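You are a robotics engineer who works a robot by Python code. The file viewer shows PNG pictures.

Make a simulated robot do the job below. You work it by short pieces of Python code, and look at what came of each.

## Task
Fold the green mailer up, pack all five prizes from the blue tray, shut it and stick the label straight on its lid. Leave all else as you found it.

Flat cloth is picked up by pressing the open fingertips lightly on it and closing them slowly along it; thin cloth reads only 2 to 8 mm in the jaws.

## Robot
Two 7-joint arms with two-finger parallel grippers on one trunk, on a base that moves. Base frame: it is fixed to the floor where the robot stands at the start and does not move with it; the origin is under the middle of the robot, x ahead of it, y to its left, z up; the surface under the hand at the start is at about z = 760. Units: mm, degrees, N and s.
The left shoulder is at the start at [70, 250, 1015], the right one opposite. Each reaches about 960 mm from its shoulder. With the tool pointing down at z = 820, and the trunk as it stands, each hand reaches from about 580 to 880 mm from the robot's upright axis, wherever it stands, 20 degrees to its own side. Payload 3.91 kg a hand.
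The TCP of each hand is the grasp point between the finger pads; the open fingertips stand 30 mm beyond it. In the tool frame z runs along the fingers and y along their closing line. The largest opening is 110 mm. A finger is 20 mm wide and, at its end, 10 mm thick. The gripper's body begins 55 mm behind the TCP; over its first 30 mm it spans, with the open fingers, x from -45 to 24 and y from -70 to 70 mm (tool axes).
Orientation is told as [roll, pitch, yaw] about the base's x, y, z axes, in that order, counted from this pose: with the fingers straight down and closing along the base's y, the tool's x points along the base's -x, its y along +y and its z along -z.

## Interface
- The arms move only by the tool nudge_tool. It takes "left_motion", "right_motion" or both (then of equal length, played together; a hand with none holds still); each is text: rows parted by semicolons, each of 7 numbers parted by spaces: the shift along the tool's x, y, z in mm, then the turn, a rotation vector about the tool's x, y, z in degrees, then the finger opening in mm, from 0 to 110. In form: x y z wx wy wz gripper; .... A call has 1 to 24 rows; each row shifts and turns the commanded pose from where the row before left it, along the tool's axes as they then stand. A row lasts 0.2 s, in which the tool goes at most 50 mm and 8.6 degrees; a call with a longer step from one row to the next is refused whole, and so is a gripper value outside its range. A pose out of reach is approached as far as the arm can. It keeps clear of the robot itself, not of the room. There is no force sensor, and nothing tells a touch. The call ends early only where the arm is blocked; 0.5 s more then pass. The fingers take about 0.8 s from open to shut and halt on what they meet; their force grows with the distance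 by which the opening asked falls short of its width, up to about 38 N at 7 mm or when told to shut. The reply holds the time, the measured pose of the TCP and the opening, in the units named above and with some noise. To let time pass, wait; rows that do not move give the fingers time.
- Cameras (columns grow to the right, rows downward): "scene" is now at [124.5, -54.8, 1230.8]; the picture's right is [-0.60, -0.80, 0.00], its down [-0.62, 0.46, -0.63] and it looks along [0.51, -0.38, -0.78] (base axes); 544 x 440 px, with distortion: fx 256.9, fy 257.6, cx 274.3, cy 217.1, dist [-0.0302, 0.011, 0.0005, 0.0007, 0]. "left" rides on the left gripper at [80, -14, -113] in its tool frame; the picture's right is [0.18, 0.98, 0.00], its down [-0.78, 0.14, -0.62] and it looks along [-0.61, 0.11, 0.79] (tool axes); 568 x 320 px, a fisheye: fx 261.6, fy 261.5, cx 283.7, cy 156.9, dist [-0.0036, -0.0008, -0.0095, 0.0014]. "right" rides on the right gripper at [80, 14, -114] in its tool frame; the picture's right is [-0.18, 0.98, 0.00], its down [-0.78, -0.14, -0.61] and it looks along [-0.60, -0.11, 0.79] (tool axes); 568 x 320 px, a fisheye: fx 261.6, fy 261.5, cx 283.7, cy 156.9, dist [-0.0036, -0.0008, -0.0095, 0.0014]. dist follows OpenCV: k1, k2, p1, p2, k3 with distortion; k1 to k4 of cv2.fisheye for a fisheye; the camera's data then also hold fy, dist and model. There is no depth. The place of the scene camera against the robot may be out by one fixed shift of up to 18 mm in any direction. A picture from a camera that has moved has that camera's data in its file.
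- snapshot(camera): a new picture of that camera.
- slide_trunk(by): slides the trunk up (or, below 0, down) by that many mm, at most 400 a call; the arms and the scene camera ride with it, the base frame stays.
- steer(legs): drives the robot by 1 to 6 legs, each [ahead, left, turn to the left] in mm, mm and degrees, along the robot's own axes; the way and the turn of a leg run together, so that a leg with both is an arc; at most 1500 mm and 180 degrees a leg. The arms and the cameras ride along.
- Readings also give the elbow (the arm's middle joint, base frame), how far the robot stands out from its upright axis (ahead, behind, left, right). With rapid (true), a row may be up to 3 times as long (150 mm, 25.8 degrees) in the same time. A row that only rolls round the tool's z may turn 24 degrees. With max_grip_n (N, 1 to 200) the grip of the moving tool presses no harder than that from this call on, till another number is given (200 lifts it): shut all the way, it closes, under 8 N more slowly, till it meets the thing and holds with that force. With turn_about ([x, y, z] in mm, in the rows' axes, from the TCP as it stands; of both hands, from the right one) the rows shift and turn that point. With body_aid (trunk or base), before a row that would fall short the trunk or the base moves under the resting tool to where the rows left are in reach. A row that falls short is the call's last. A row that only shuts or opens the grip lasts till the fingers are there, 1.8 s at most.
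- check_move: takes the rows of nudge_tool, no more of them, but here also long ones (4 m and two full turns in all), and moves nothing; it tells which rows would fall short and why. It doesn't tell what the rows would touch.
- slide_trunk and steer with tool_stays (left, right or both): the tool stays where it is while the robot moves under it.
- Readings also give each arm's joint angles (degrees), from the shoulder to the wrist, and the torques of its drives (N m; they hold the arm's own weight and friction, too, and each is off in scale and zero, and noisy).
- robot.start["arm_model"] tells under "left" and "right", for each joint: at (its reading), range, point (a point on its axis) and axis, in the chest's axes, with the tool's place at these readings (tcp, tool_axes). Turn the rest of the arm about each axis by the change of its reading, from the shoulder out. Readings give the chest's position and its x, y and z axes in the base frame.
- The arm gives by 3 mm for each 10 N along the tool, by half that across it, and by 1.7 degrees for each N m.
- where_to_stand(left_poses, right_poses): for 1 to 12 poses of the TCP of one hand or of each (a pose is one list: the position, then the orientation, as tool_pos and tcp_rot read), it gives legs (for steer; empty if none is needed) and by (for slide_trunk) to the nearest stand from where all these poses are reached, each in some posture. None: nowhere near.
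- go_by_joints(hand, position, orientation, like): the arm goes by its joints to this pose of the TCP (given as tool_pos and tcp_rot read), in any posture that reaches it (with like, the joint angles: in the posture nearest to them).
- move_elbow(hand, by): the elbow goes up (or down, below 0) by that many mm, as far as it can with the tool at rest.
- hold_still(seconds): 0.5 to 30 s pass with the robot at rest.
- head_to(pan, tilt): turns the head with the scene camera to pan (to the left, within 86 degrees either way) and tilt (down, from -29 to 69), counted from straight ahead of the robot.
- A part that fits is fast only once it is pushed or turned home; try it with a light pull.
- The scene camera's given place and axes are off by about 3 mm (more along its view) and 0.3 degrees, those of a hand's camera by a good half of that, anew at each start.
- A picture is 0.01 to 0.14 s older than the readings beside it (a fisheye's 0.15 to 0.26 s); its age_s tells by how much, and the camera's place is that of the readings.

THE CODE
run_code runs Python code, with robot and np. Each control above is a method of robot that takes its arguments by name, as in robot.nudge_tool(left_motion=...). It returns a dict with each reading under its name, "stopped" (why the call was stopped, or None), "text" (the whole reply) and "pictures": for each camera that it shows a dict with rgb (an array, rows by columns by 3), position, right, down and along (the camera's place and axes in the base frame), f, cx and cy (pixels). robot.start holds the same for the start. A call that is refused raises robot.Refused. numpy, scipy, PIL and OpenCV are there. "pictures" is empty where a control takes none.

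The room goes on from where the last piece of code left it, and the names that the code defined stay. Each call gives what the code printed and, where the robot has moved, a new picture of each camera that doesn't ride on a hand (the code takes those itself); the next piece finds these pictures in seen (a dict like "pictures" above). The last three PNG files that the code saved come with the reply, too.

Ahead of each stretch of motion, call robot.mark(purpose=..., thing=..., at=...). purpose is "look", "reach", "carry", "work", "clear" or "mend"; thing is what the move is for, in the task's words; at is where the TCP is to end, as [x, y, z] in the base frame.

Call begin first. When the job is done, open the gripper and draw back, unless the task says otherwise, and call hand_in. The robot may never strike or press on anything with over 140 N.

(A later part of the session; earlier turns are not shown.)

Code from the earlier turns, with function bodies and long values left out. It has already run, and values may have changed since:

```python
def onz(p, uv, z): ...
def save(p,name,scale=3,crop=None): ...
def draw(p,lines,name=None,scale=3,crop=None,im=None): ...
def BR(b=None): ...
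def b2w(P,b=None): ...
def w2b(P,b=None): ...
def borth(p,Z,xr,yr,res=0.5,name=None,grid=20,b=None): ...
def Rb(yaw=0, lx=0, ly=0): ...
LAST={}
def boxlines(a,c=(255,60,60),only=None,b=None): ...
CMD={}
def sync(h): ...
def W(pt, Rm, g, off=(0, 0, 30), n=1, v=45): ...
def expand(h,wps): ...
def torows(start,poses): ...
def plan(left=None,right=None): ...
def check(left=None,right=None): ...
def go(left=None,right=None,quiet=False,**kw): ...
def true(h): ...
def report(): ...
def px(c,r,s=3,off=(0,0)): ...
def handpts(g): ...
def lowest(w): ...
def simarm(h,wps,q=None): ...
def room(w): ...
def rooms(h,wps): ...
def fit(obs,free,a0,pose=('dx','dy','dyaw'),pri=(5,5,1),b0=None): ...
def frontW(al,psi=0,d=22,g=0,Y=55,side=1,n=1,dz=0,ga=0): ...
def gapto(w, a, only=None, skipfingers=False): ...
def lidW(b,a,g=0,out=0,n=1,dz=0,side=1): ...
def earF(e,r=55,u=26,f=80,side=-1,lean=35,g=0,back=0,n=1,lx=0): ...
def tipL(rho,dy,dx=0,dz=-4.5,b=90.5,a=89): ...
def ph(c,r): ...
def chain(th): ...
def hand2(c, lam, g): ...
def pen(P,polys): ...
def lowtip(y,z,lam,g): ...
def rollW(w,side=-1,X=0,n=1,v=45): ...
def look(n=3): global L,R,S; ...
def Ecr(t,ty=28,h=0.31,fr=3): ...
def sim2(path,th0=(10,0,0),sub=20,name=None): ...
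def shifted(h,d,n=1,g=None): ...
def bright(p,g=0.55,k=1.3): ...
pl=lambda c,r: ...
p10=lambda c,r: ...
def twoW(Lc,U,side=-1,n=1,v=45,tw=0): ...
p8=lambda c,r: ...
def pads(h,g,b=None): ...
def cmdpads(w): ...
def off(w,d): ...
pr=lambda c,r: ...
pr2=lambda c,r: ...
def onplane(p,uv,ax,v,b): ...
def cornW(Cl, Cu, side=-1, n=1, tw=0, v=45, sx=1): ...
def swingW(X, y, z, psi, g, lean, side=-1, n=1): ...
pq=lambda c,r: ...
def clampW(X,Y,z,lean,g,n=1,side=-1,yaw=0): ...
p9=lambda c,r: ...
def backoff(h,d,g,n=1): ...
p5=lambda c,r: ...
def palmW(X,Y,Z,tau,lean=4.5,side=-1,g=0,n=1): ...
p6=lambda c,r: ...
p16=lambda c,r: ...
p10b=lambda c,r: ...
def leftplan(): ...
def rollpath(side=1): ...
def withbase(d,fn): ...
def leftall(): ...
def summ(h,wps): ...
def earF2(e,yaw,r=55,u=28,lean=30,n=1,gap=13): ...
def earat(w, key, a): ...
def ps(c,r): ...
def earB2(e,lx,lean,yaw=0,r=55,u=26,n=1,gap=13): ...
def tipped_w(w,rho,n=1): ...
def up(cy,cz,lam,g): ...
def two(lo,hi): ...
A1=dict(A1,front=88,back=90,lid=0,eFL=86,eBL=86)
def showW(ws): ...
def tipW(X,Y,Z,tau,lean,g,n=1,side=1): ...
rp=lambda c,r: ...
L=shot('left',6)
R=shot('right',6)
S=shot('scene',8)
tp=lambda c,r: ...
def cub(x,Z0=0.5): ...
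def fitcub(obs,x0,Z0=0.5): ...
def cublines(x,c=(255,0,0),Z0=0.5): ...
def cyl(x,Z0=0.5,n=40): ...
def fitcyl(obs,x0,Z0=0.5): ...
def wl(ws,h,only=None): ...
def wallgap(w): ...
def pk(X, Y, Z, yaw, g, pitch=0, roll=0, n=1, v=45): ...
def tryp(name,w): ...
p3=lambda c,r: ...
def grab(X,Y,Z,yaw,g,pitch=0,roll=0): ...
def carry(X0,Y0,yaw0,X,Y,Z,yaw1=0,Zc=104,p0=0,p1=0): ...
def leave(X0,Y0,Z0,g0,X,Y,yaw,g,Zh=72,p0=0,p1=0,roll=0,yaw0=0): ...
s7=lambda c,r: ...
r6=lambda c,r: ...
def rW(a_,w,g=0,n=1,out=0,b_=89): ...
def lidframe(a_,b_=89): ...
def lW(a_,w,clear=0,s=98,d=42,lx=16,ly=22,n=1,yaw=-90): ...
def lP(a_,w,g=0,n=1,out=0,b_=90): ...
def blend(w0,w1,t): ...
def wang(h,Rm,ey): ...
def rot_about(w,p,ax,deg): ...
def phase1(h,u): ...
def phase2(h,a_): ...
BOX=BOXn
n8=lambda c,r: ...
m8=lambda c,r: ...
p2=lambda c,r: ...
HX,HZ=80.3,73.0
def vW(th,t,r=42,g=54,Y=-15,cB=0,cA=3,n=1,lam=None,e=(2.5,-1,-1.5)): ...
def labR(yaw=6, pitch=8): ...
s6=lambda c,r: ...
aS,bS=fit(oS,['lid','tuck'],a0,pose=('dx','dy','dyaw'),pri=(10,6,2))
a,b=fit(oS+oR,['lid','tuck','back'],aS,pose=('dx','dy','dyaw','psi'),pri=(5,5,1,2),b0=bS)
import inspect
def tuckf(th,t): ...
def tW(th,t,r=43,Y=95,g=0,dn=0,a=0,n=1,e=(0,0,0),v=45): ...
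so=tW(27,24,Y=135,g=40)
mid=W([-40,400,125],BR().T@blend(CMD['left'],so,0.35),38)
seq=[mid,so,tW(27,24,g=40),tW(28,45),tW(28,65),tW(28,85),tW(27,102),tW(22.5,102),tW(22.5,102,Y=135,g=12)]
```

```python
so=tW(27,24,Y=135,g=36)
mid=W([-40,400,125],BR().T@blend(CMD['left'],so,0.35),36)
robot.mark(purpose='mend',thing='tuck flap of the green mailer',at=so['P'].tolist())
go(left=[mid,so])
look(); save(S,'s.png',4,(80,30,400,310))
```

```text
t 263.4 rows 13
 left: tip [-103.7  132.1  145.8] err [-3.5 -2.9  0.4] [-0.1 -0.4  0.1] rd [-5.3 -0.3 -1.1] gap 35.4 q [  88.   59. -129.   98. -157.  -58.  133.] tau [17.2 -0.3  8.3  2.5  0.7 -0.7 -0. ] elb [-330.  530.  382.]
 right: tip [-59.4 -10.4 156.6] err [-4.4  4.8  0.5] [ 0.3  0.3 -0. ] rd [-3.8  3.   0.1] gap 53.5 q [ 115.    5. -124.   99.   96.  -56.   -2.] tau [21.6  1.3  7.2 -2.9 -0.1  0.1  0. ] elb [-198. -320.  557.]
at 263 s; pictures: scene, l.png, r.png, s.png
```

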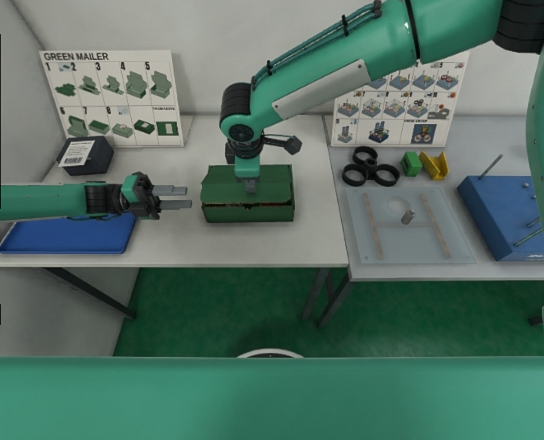

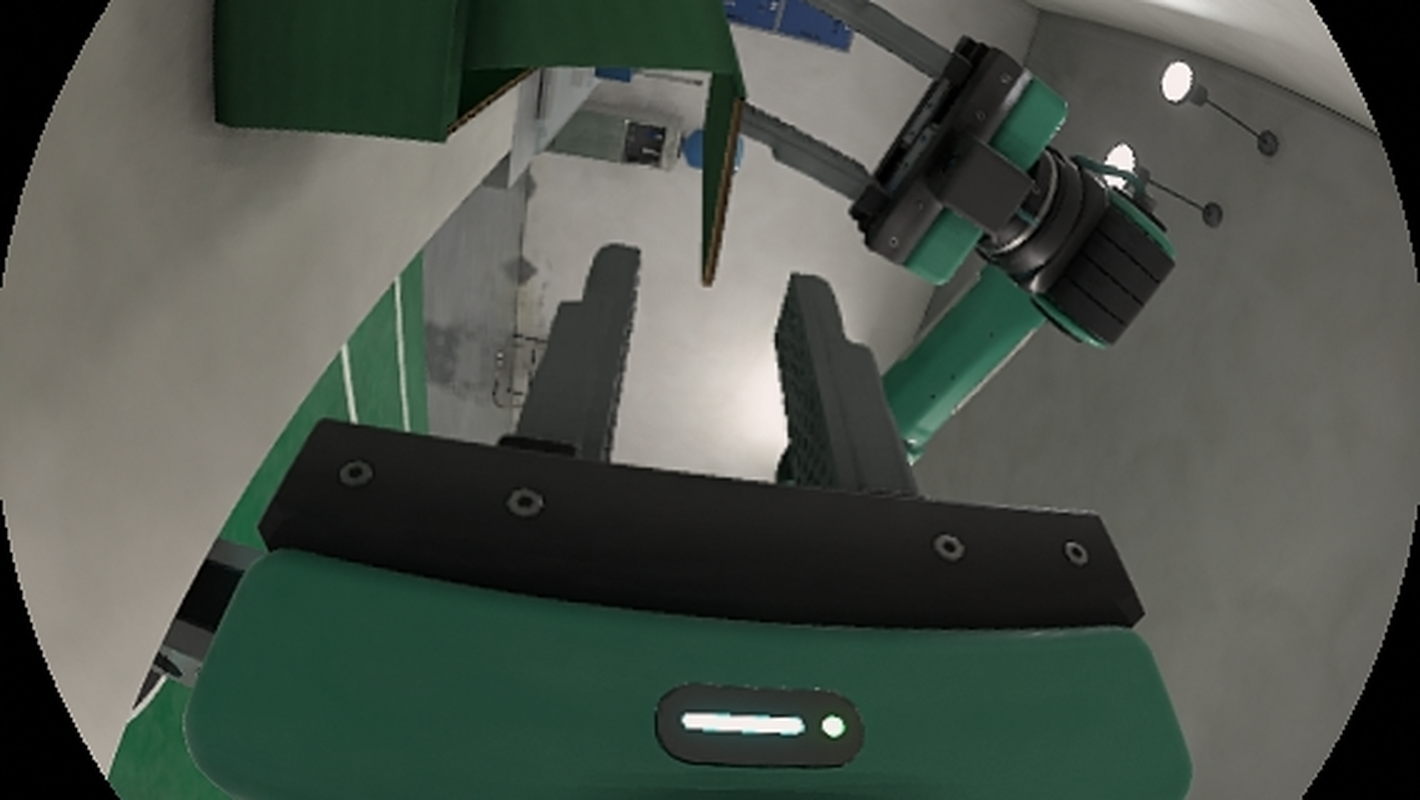

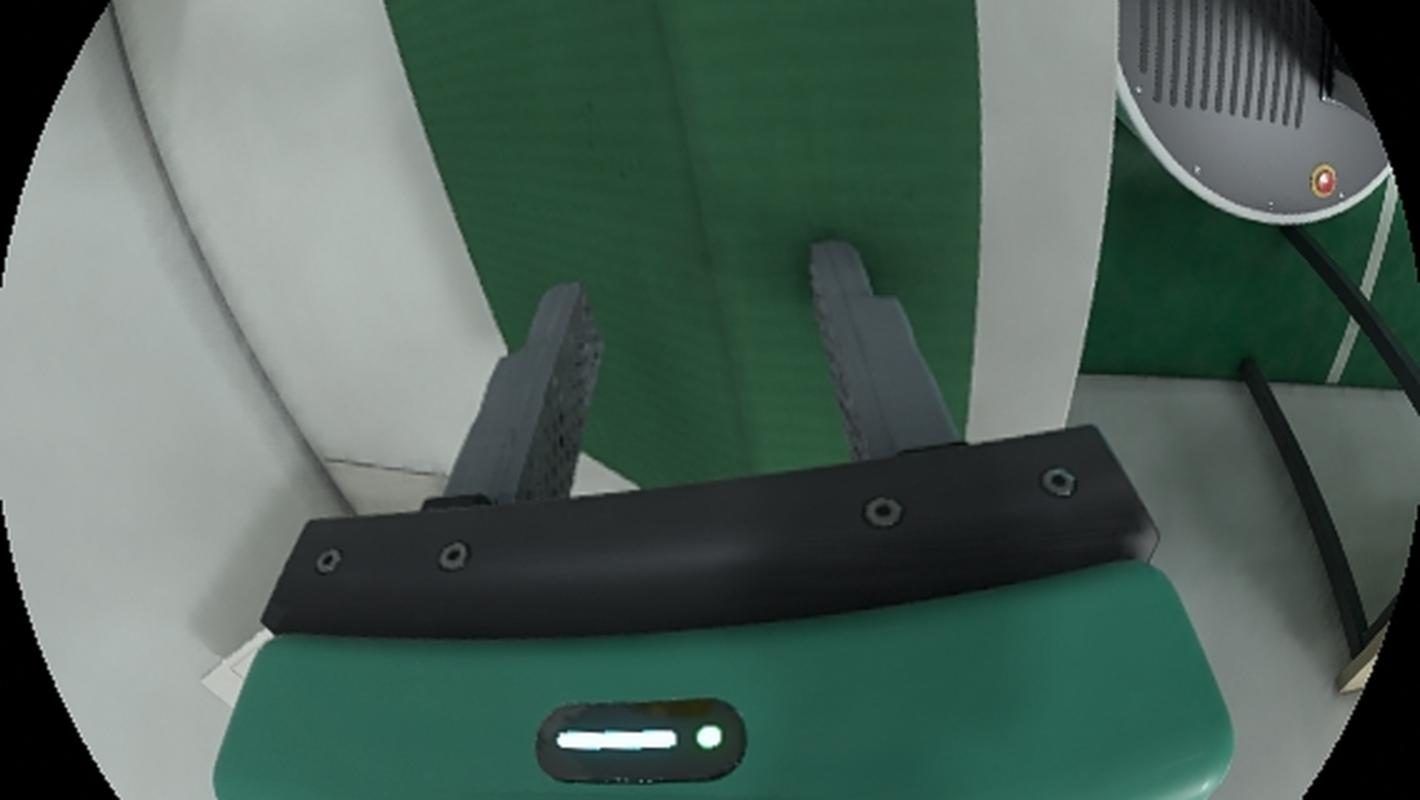

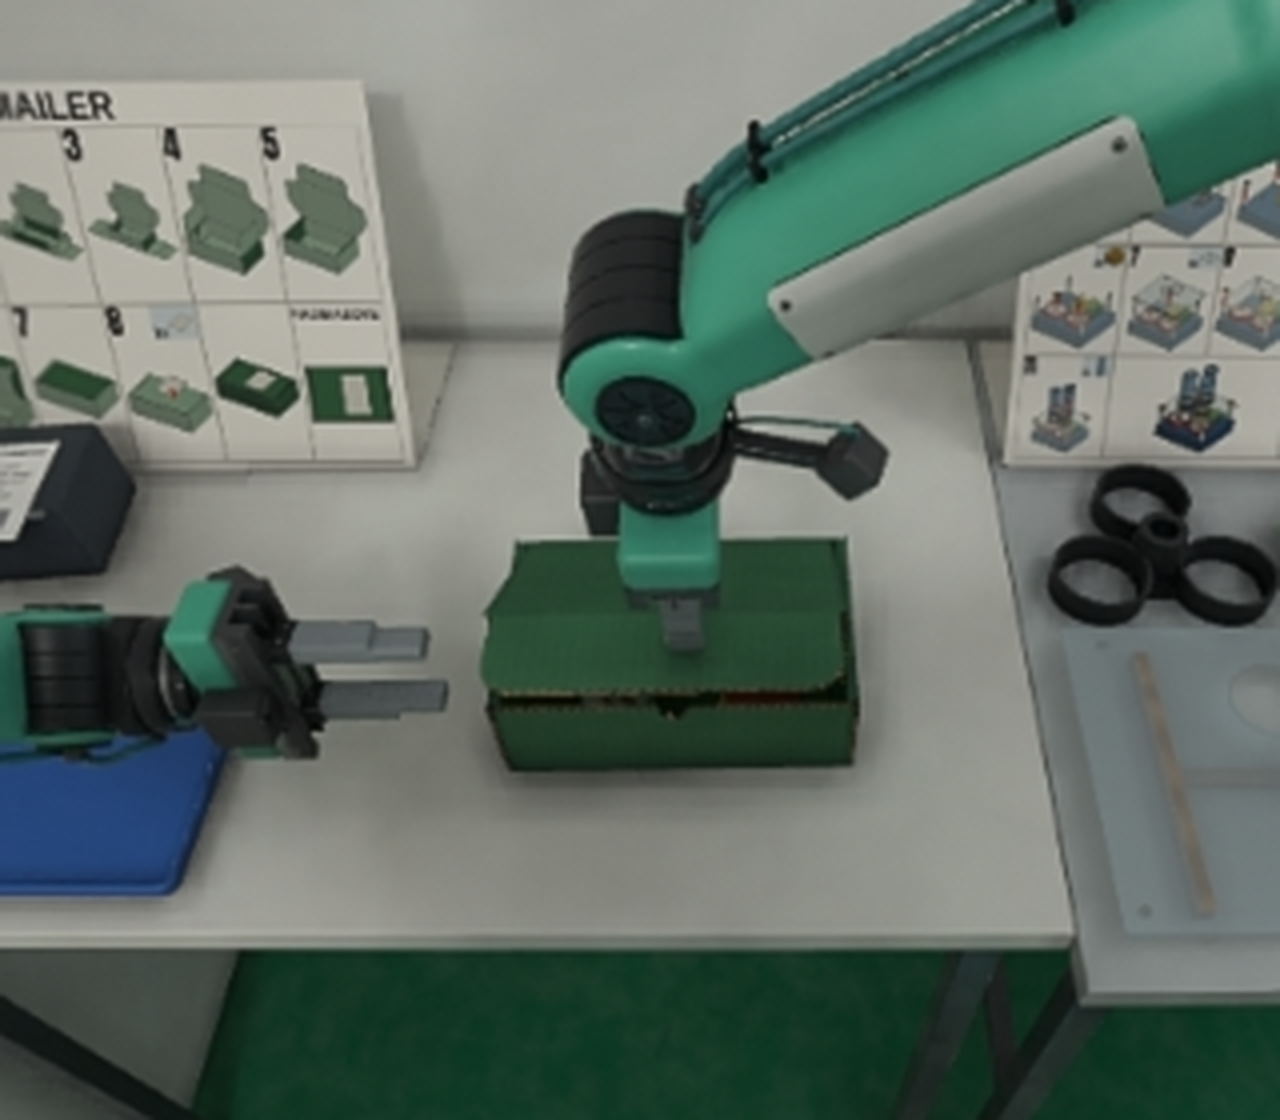

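```python
A2={**A1,'lid':64,'tuck':24}
LT0=L; ST0=S
Lb=dict(L); Lb['rgb']=np.clip((np.asarray(L['rgb'])/255.)**0.6*255*1.1,0,255)
draw(Lb,boxlines(A2,only=['lid','tuck','wL','front','oL']),'a.png',6,(70,0,330,130))
save(Lb,'b.png',6,(70,0,330,130))
draw(S,boxlines(A2,only=['lid','tuck','wL','front','oL','oR']),'c.png',8,(170,140,320,240))
```

```text
at 263 s; pictures: a.png, b.png, c.png
```

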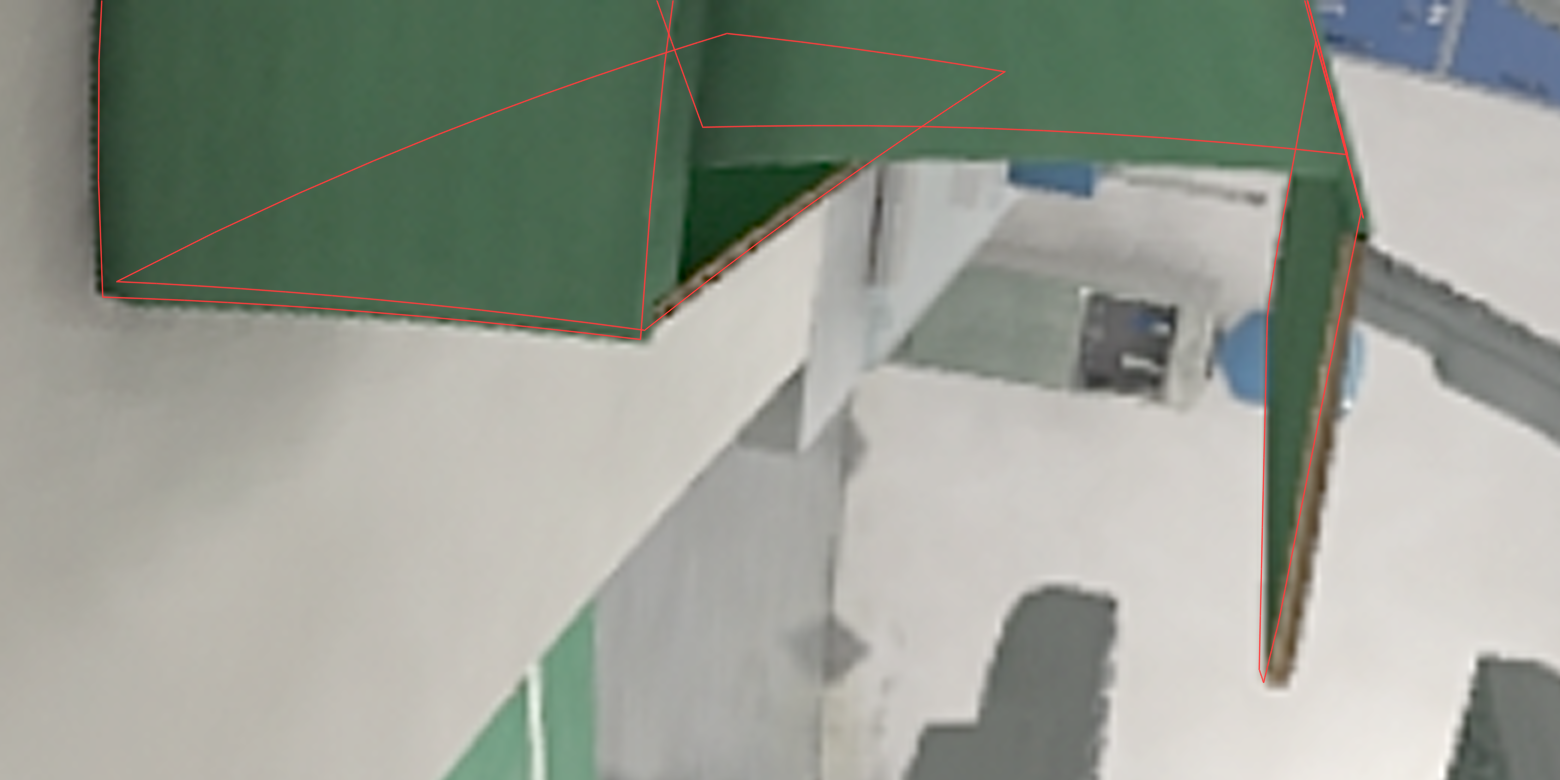

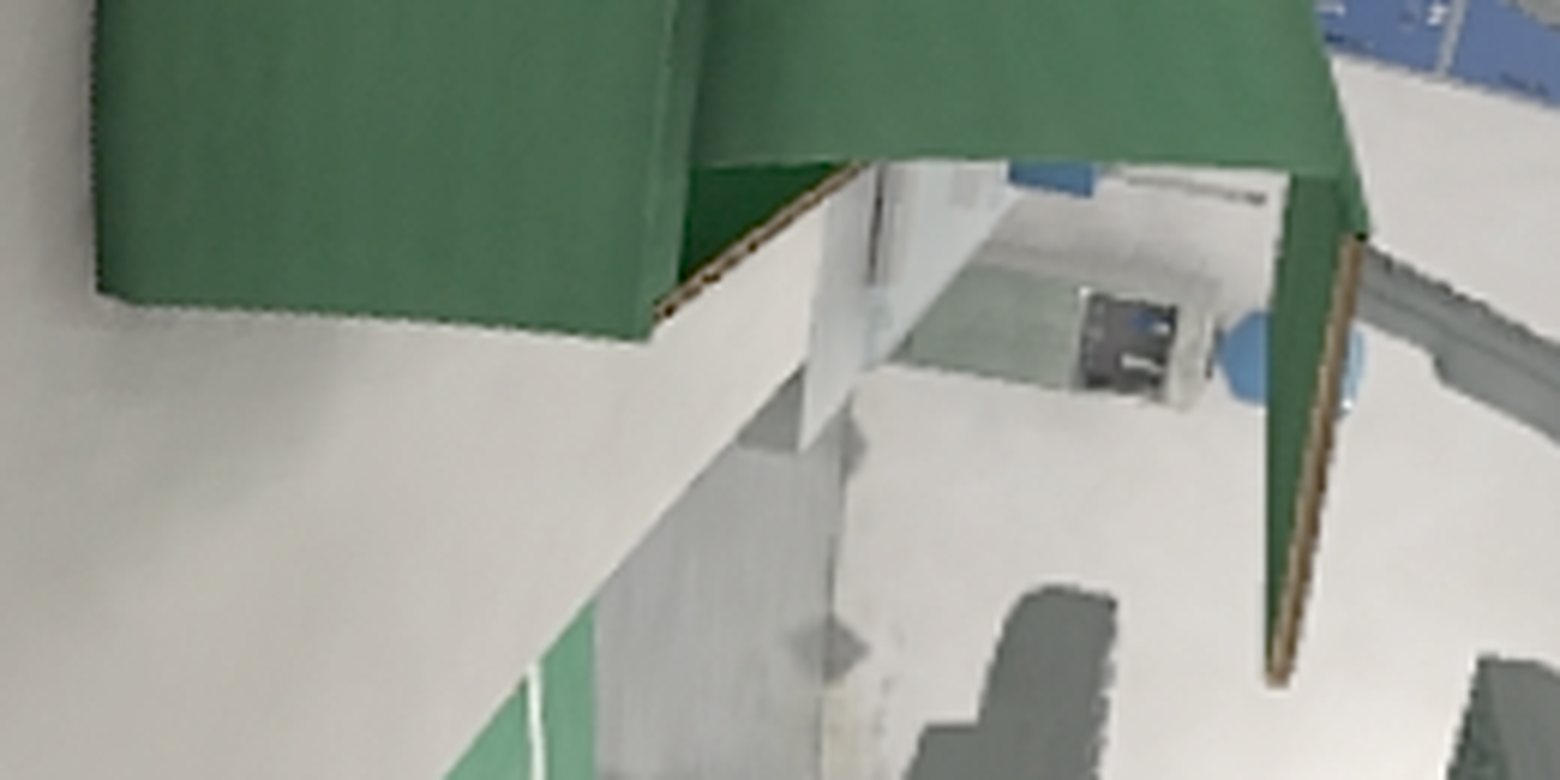

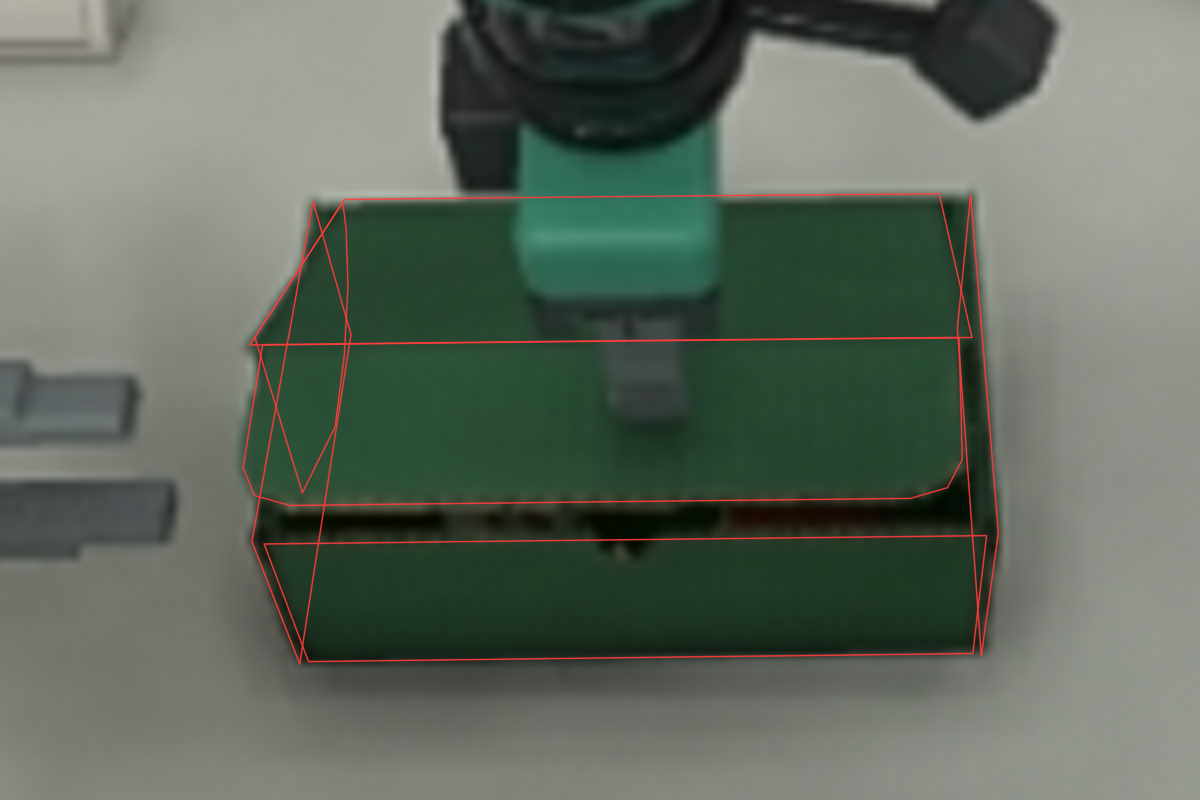

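```python
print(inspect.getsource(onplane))
def onY(p,uv,Y): return w2b(onplane(p,uv,b2w([0,Y,0]),BR()[:,1])).round(1)
q=lambda c,r: px(c,r,6,(70,0))
for nm,(c,r),Y in[('wing edge low',(697,167),113),('wing edge',(900,159),113),('wing edge',(1100,162),113),('wing edge top',(1335,177),113),('lid corner top',(1368,232),112),('tuck root',(1354,238),107),('tuck mid',(1316,470),106),('tuck end',(1277,686),100),('side wall top front',(648,340),124),('side wall bottom front',(135,305),124),('strip inner',(682,285),115),('strip inner2',(705,20),115),('strip outer',(668,20),124)]:
    P=onY(L,q(c,r),Y); th=np.radians(27); d=P[[0,2]]-[HX,HZ]
    print(nm,P,'s,d',round(d@[-np.cos(th),np.sin(th)],1),round(-d@[np.sin(th),np.cos(th)],1))
for c,r in[(662,313),(750,247),(860,166)]: print('front top',w2b(onz(L,q(c,r),b2w([0,0,72])[2])).round(1), w2b(onplane(L,q(c,r),b2w([-79.5,0,0]),BR()[:,0])).round(1))
print(pads('left',35.4)); print(pads('right',53.6))
```

```text
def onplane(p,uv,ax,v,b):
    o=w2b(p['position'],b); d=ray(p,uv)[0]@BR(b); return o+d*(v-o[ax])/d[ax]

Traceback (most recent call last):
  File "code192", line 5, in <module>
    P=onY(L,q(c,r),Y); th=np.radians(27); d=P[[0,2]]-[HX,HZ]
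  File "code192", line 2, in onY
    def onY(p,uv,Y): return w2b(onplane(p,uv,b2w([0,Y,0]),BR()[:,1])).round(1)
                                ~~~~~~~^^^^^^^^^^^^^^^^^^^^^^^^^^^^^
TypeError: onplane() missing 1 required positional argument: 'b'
at 263 s; pictures: none, as the robot has not moved
```

```python
def onY(p,uv,Y): return onplane(p,uv,1,Y,BOX).round(1)
for nm,(c,r),Y in[('wing edge low',(697,167),113),('wing edge',(900,159),113),('wing edge',(1100,162),113),('wing edge top',(1335,177),113),('lid corner top',(1368,232),112),('tuck root',(1354,238),107),('tuck mid',(1316,470),106),('tuck end',(1277,686),100),('side wall top front',(648,340),124),('side wall bottom front',(135,305),124),('strip inner',(682,285),115),('strip inner2',(705,20),115),('strip outer',(668,20),124)]:
    P=onY(L,q(c,r),Y); th=np.radians(27); d=P[[0,2]]-[HX,HZ]
    print(nm,P,'s,d',round(d@[-np.cos(th),np.sin(th)],1),round(-d@[np.sin(th),np.cos(th)],1))
for c,r in[(662,313),(750,247),(860,166)]: print('front top',onplane(L,q(c,r),2,72,BOX).round(1), onplane(L,q(c,r),0,-79.5,BOX).round(1))
print(pads('left',35.4)); print(pads('right',53.6))
```

```text
wing edge low [-63.5 113.   74. ] s,d 128.6 64.4
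wing edge [-60.  113.   95.9] s,d 135.4 43.3
wing edge [-57.  113.  116.3] s,d 142.0 23.8
wing edge top [-53.6 113.  139.8] s,d 149.6 1.3
lid corner top [-58.8 112.  144.5] s,d 156.4 -0.6
tuck root [-60.8 107.  143.8] s,d 157.9 1.0
tuck mid [-88.4 106.  146.2] s,d 183.5 11.4
tuck end [-120.   100.   148.8] s,d 212.9 23.4
side wall top front [-80.  124.   73.9] s,d 143.2 72.0
side wall bottom front [-80.6 124.    6.1] s,d 113.0 132.7
strip inner [-76.3 115.   74.2] s,d 140.1 70.0
strip inner2 [-47.2 115.   73.6] s,d 113.9 57.3
strip outer [-46.4 124.   72.9] s,d 112.8 57.6
front top [-79.9 114.6  72. ] [-79.5 115.9  72.5]
front top [-80.1  82.4  72. ] [-79.5  84.6  72.6]
front top [-79.8  24.5  72. ] [-79.5  26.   72.3]
[array([-114.5,  132. ,  128.6]), array([-94.6, 132.1, 127.7]), array([-112.9,  132.1,  163.9]), array([-93. , 132.1, 163. ])]
[array([-33.5,  -0.3, 163.3]), array([-33.4, -20.3, 163.2]), array([-85.4,  -0.5, 150.1]), array([-85.3, -20.5, 150. ])]
at 263 s; pictures: none, as the robot has not moved
```

```python
LL=156.5
def tuckf(th,t):
    th_,t_=np.radians([th,t]); K_=np.array([HX-LL*np.cos(th_),0,HZ+LL*np.sin(th_)])
    return K_,np.array([-np.cos(th_-t_),0,np.sin(th_-t_)]),np.array([np.sin(th_-t_),0,np.cos(th_-t_)])
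eL=np.array([3.5,2.9,-0.6])
w1=tW(27,22.5,r=47,Y=94,g=18,e=eL,n=2); w2=dict(w1,g=0.,n=1)
showW([w1])
robot.mark(purpose='reach',thing='tuck flap of the green mailer',at=w1['P'].tolist())
go(left=[w1,w2],max_grip_n=16)
look(); save(S,'s.png',4,(80,30,400,310))
print(pads('left',2.2))
```

```text
tip [-102.5   96.9  147.1] z [-0. -1.  0.] x [ 1.    0.   -0.08] g 18.0 n 2
t 265.1 rows 3
 left: tip [-106.2   93.7  147.5] err [-3.7 -3.2  0.2] [-0.2 -0.4  0.1] rd [-5.6 -0.6 -1.4] gap 2.0 q [  87.   56. -128.  100. -154.  -54.  133.] tau [17.9 -0.3  9.   2.7  0.5 -0.9 -0.1] elb [-314.  520.  377.]
 right: tip [-59.5 -10.3 156.4] err [-4.6  4.8  0.2] [ 0.2  0.2 -0. ] rd [-4.   3.1 -0.1] gap 53.6 q [ 115.    5. -124.   99.   96.  -56.   -2.] tau [21.2  1.7  7.2 -2.7 -0.2  0.   0. ] elb [-198. -320.  557.]
[array([-116.2,   93.7,  147.1]), array([-96.3,  93.7, 145.7]), array([-116.1,   93.7,  149.3]), array([-96.1,  93.7, 147.8])]
at 265 s; pictures: scene, l.png, r.png, s.png
```

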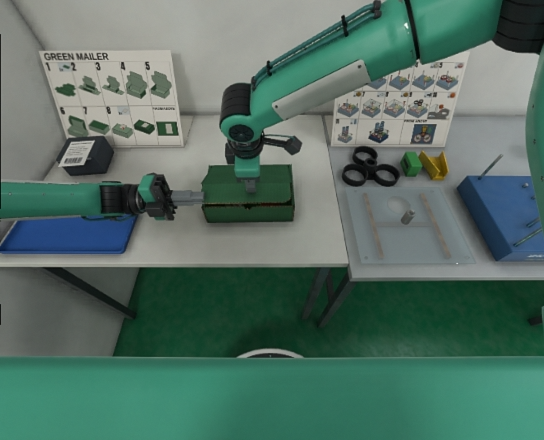

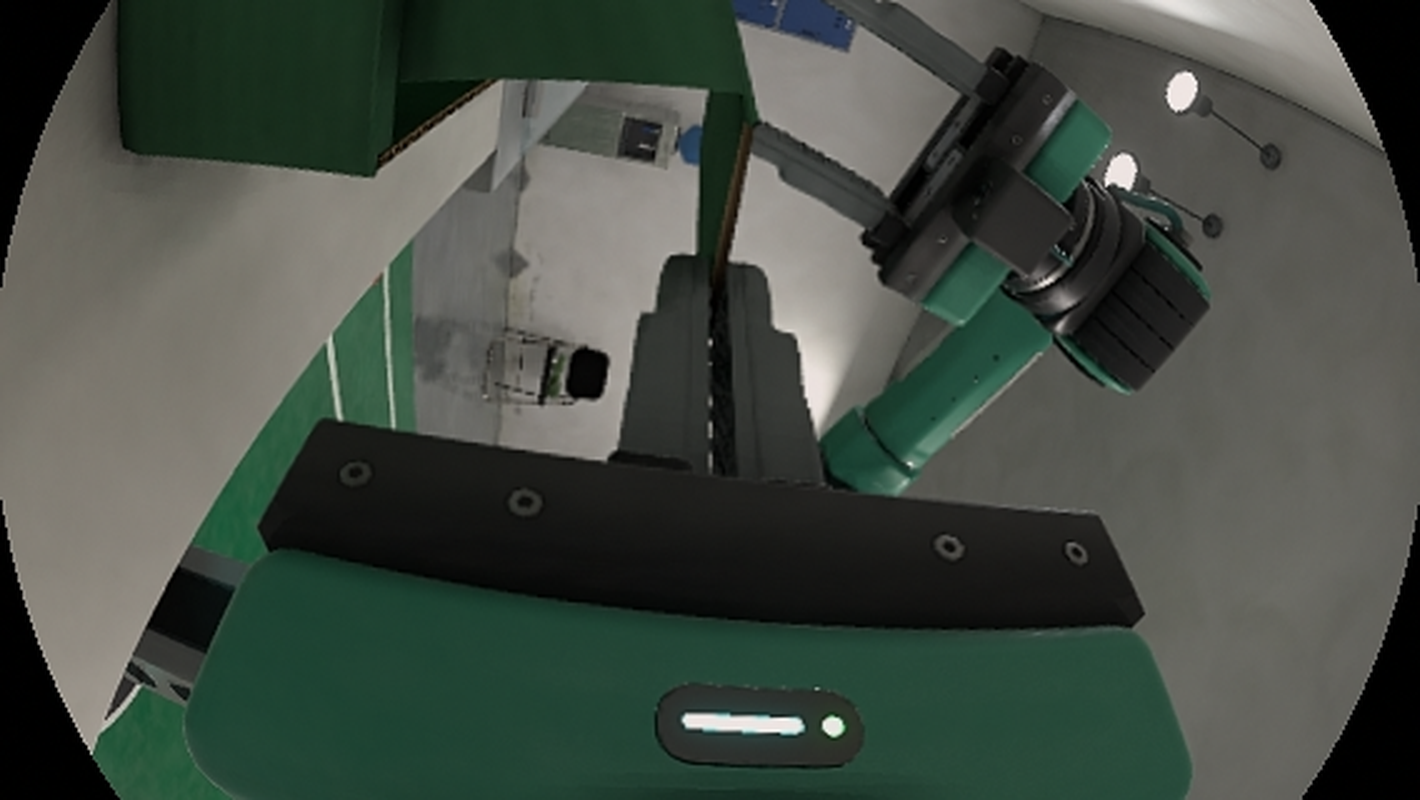

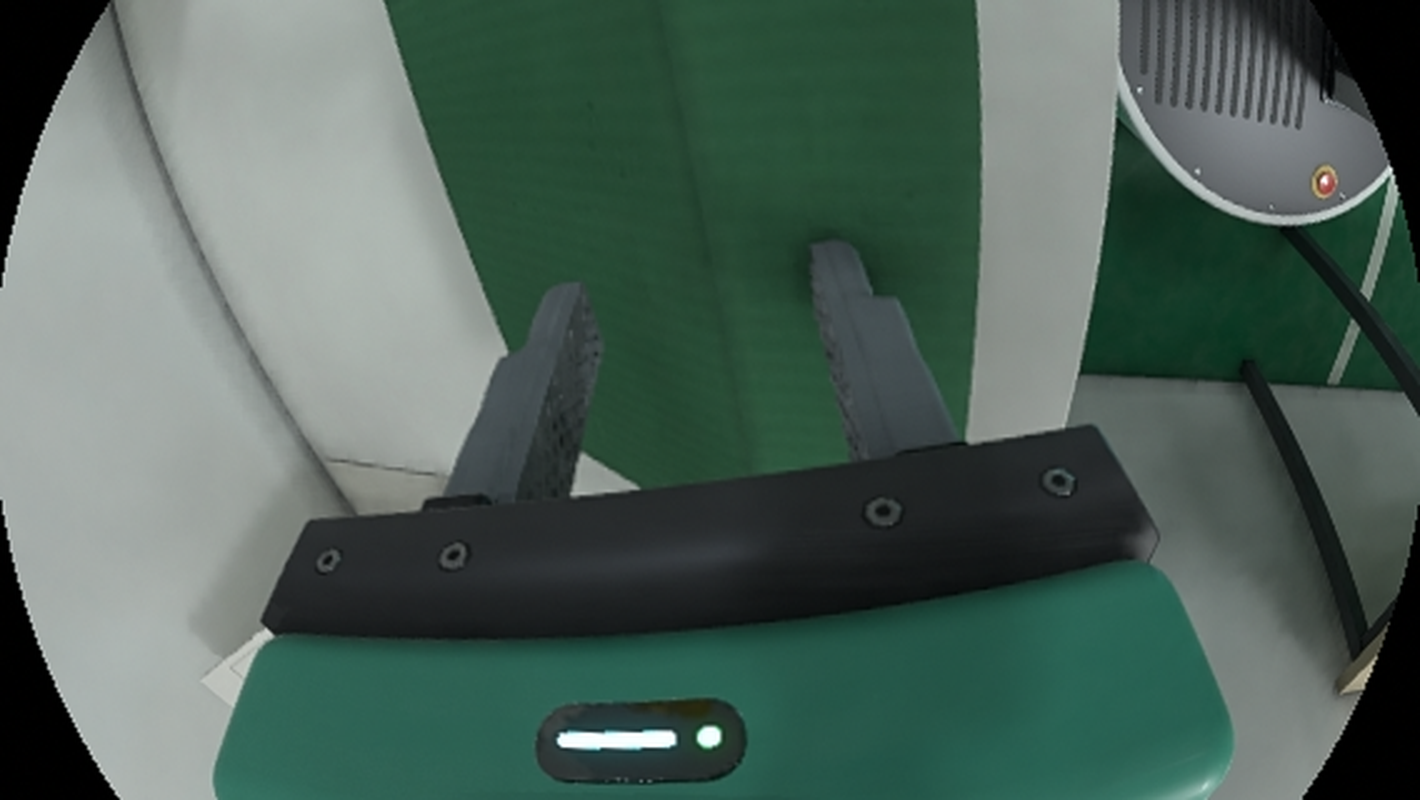

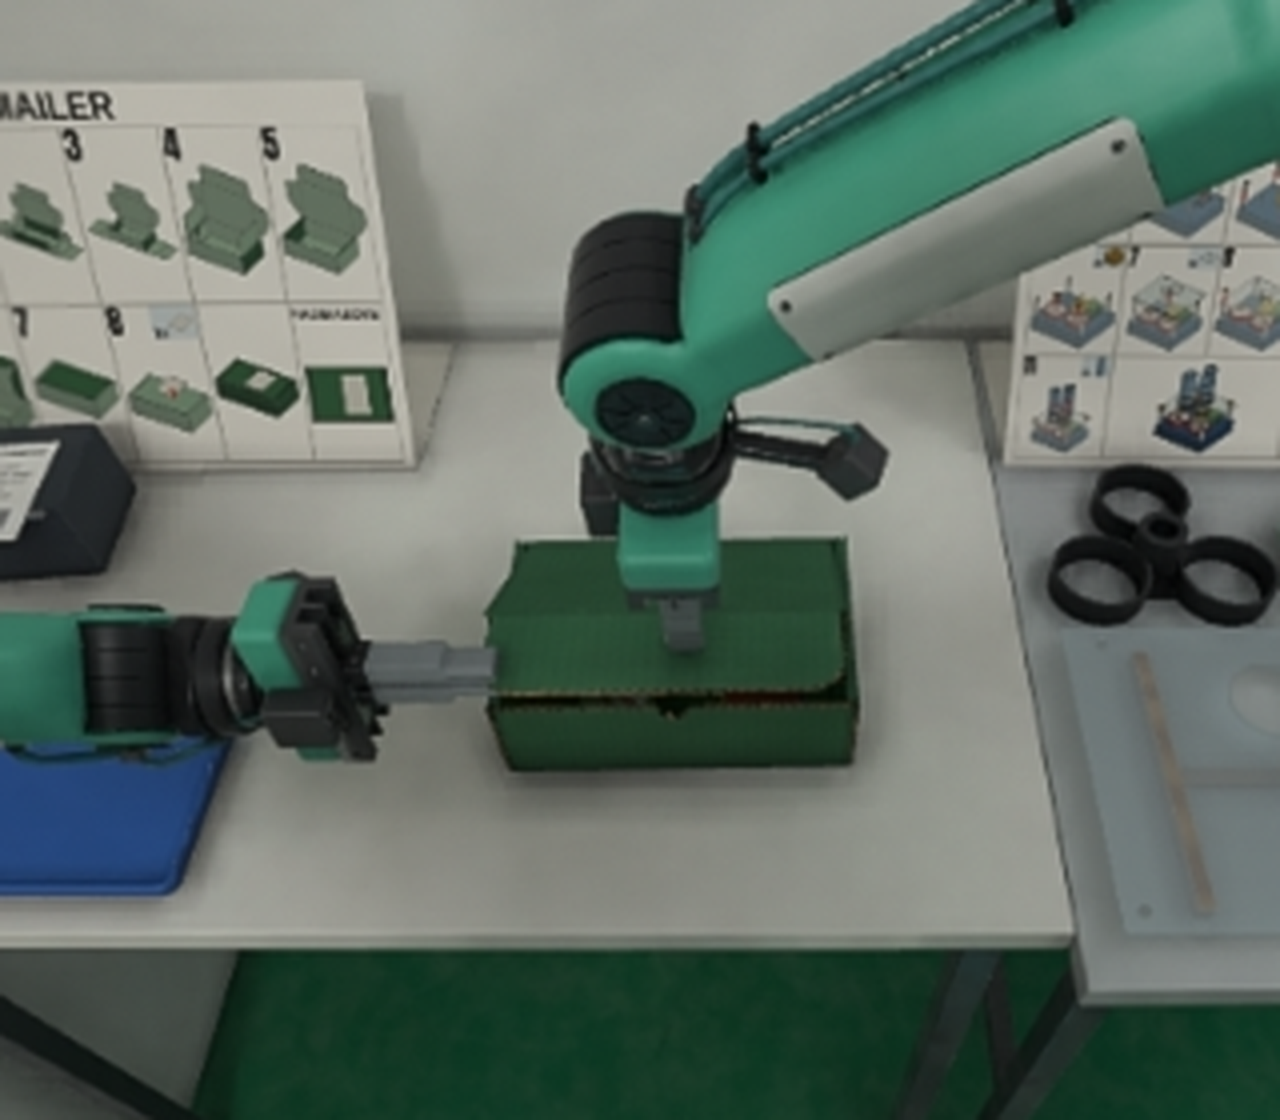

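```python
LT1=L; ST1=S
Lb=dict(L); Lb['rgb']=np.clip((np.asarray(L['rgb'])/255.)**0.55*255*1.1,0,255)
P_,R_=true('left')
def fingerlines(h,g,c=(255,255,0),P_=None,R_=None):
    if P_ is None: P_,R_=true(h)
    out=[]
    for s in(1,-1):
        for x in(-10,10):
            out.append((np.array([P_+R_@[x,s*y,z] for y,z in[(g/2,-10),(g/2,30),(g/2+10,30),(g/2+10,5)]]),c))
    return out
K_,et,nt=tuckf(27,22.5)
tl=[(b2w(np.array([K_+[0,107,0],K_+51*et+[0,106,0]])),(255,0,0))]
draw(Lb,fingerlines('left',2.0)+tl,'a.png',8,(220,10,360,150))
save(Lb,'b.png',8,(220,10,360,150))
save(S,'c.png',12,(160,160,240,230))
```

```text
at 265 s; pictures: a.png, b.png, c.png
```

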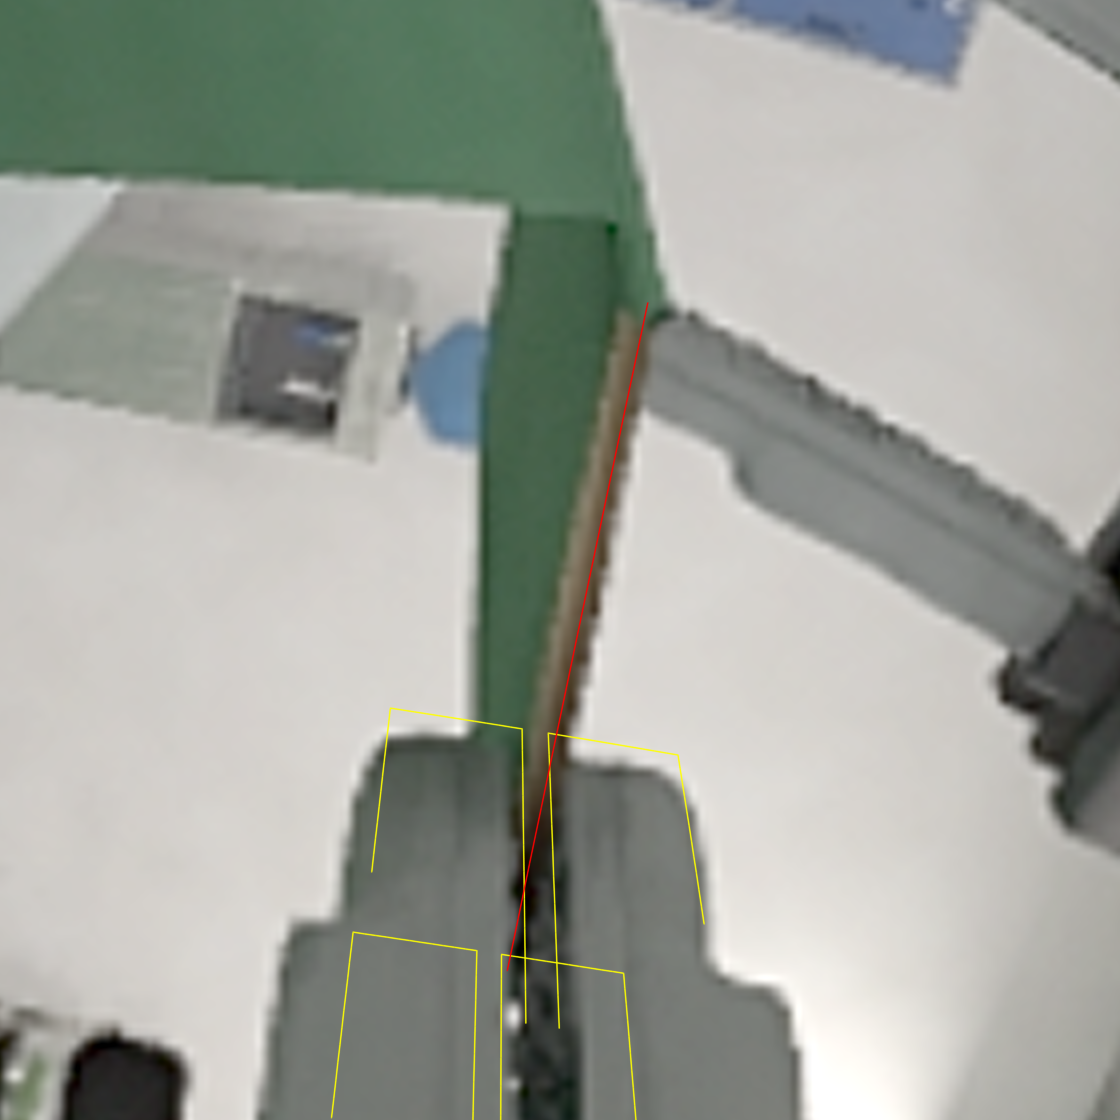

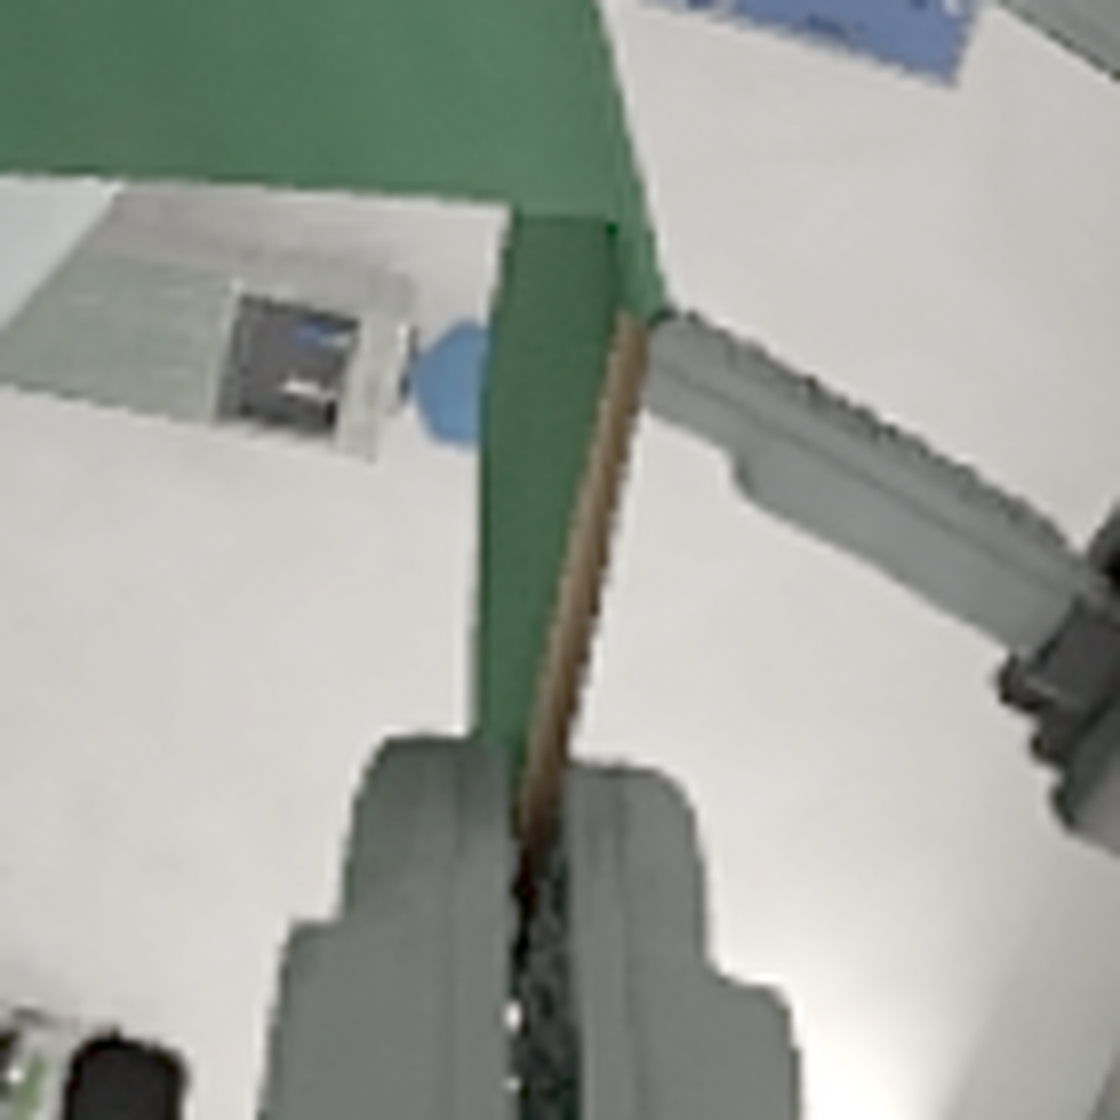

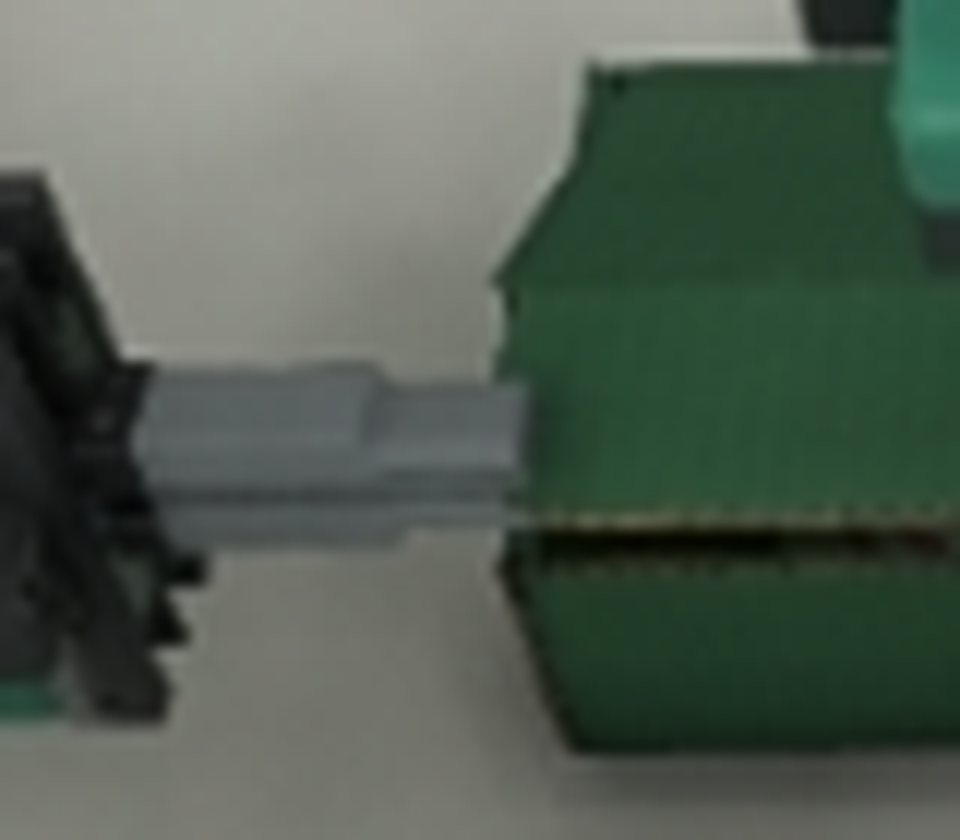

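```python
eR=np.array([4.5,-4.8,-0.3])
def bW(BX,BZ,g,Y=-5,lam=-14.5,n=1,e=None,v=45):
    l_=np.radians(lam); c_=np.array([BX,BZ])+g/2*np.array([np.cos(l_),-np.sin(l_)])
    return W(np.array([c_[0],Y,c_[1]])+(eR if e is None else e),Rb(90,lam,0),g,n=n,v=v)
showW([CMD['right'],bW(-85.4,150,54,Y=-10)])
ts=np.linspace(22.5,98,12)[1:]
ths=np.interp(ts,[22.5,36,60,98],[27,27,28,28])
lw=[tW(th,t,r=47,Y=94,e=eL) for th,t in zip(ths,ts)]
rw=[]
for th,t in zip(ths,ts):
    K_,et,nt=tuckf(th,t); r_=np.interp(t,[22.5,45,65,82,98],[26.5,32,38,45,52]); c_=np.interp(t,[22.5,30,45,82,98],[4,8,8,7,5])
    B=K_+r_*et+c_*nt
    rw.append(bW(B[0],B[2],np.interp(t,[22.5,65,85,98],[54,72,82,84]),Y=np.interp(t,[22.5,98],[-10,-5])))
for w,th in zip(rw,ths):
    p=cmdpads(w); A_=p[0]-eR if p[0][0]>p[2][0] else p[2]-eR; B_=p[2]-eR if p[0][0]>p[2][0] else p[0]-eR
    print(B_.round(1),A_.round(1),'A above lid',round(A_[2]-(74.2+np.tan(np.radians(th))*(80.3-A_[0])),1))
check(left=lw,right=rw)
```

```text
Traceback (most recent call last):
  File "code196", line 5, in <module>
    showW([CMD['right'],bW(-85.4,150,54,Y=-10)])
    ~~~~~^^^^^^^^^^^^^^^^^^^^^^^^^^^^^^^^^^^^^^^
  File "code127", line 6, in showW
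    Rm=BR().T@w['R']; print(' tip',w2b(w['P']+w['R']@[0,0,30]).round(1),'z',Rm[:,2].round(2),'x',Rm[:,0].round(2),'g',round(w['g'],1),'n',w['n'])
                                                                                                                                          ~^^^^^
KeyError: 'n'
at 265 s; pictures: none, as the robot has not moved
```

```python
showW([dict(CMD['right'],n=1),bW(-85.4,150,54,Y=-10)])
ts=np.linspace(22.5,98,12)[1:]
ths=np.interp(ts,[22.5,36,60,98],[27,27,28,28])
lw=[tW(th,t,r=47,Y=94,e=eL) for th,t in zip(ths,ts)]
rw=[]
for th,t in zip(ths,ts):
    K_,et,nt=tuckf(th,t); r_=np.interp(t,[22.5,45,65,82,98],[26.5,32,38,45,52]); c_=np.interp(t,[22.5,30,45,82,98],[4,8,8,7,5])
    B=K_+r_*et+c_*nt
    rw.append(bW(B[0],B[2],np.interp(t,[22.5,65,85,98],[54,72,82,84]),Y=np.interp(t,[22.5,98],[-10,-5])))
for w,th in zip(rw,ths):
    p=cmdpads(w); A_=p[0]-eR if p[0][0]>p[2][0] else p[2]-eR; B_=p[2]-eR if p[0][0]>p[2][0] else p[0]-eR
    print(B_.round(1),A_.round(1),'A above lid',round(A_[2]-(74.2+np.tan(np.radians(th))*(80.3-A_[0])),1))
E,n=plan(lw,rw); print(n,[len(expand('left',lw)),len(expand('right',rw))])
r=robot.check_move(**{h+'_motion':torows(CMD[h],E[h]) for h in E}); print(r['text'])
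```

```text
tip [-54.8 -15.3 156.2] z [ 0.25  0.   -0.97] x [ 0. -1. -0.] g 54.0 n 1
 tip [-54.8 -14.8 156.5] z [ 0.25 -0.   -0.97] x [-0. -1. -0.] g 54.0 n 1
[-87.6   0.5 150.5] [-32.5   0.5 164.8] A above lid 33.1
[-89.9   0.9 147.2] [-32.    0.9 162.2] A above lid 30.8
[-91.3   1.4 143.9] [-30.6   1.4 159.6] A above lid 28.2
[-92.4   1.8 140. ] [-28.8   1.8 156.4] A above lid 25.2
[-92.9   2.3 135.7] [-26.5   2.3 152.8] A above lid 22.1
[-92.8   2.7 130.6] [-23.6   2.7 148.5] A above lid 19.1
[-92.5   3.2 124.6] [-20.1   3.2 143.3] A above lid 15.7
[-91.3   3.6 118.4] [-15.6   3.6 138. ] A above lid 12.8
[-89.    4.1 111.9] [-10.    4.1 132.4] A above lid 10.2
[-85.2   4.5 105.4] [ -4.9   4.5 126.2] A above lid 6.7
[-80.4   5.   99.3] [  1.    5.  120.4] A above lid 4.0
11 [11, 11]
every row is in reach
at 265 s; pictures: scene
```

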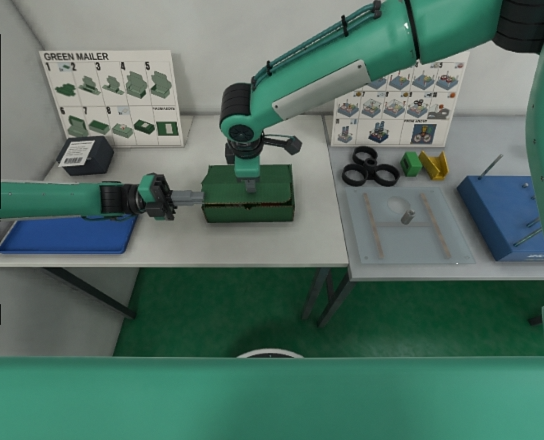

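```python
robot.mark(purpose='work',thing='tuck flap of the green mailer',at=lw[-1]['P'].tolist())
go(left=lw,right=rw)
look(); save(S,'s.png',4,(80,30,400,310))
print(pads('left',2.2)); print(pads('right',84))
```

```text
t 268.2 rows 11
 left: tip [-73.9  93.7 102.4] err [-3.5 -3.2  0.7] [0.  0.2 0.2] rd [-4.6 -0.3 -2.5] gap 6.9 q [  77.   52. -119.   89. -158.  -57.   61.] tau [21.5  3.2 11.8  4.2  1.  -2.  -0.4] elb [-296.  500.  337.]
 right: tip [-37.6  -2.8 112.1] err [-2.7  6.6  2.4] [ 0.6 -0.7  0.5] rd [-2.6  3.3  2.7] gap 84.1 q [ 110.    3. -126.   94.   92.  -53.   -2.] tau [18.9  2.   4.2 -1.7  0.5 -0.7  0.1] elb [-183. -305.  526.]
[array([-76.3,  93.7,  92.6]), array([-69.4,  93.7, 111.4]), array([-78.4,  93.7,  93.4]), array([-71.5,  93.7, 112.2])]
[array([  2.9,   7.4, 123.1]), array([  3. , -12.6, 122.9]), array([-78.2,   6.9, 101.2]), array([-78. , -13.1, 101. ])]
at 268 s; pictures: scene, l.png, r.png, s.png
```

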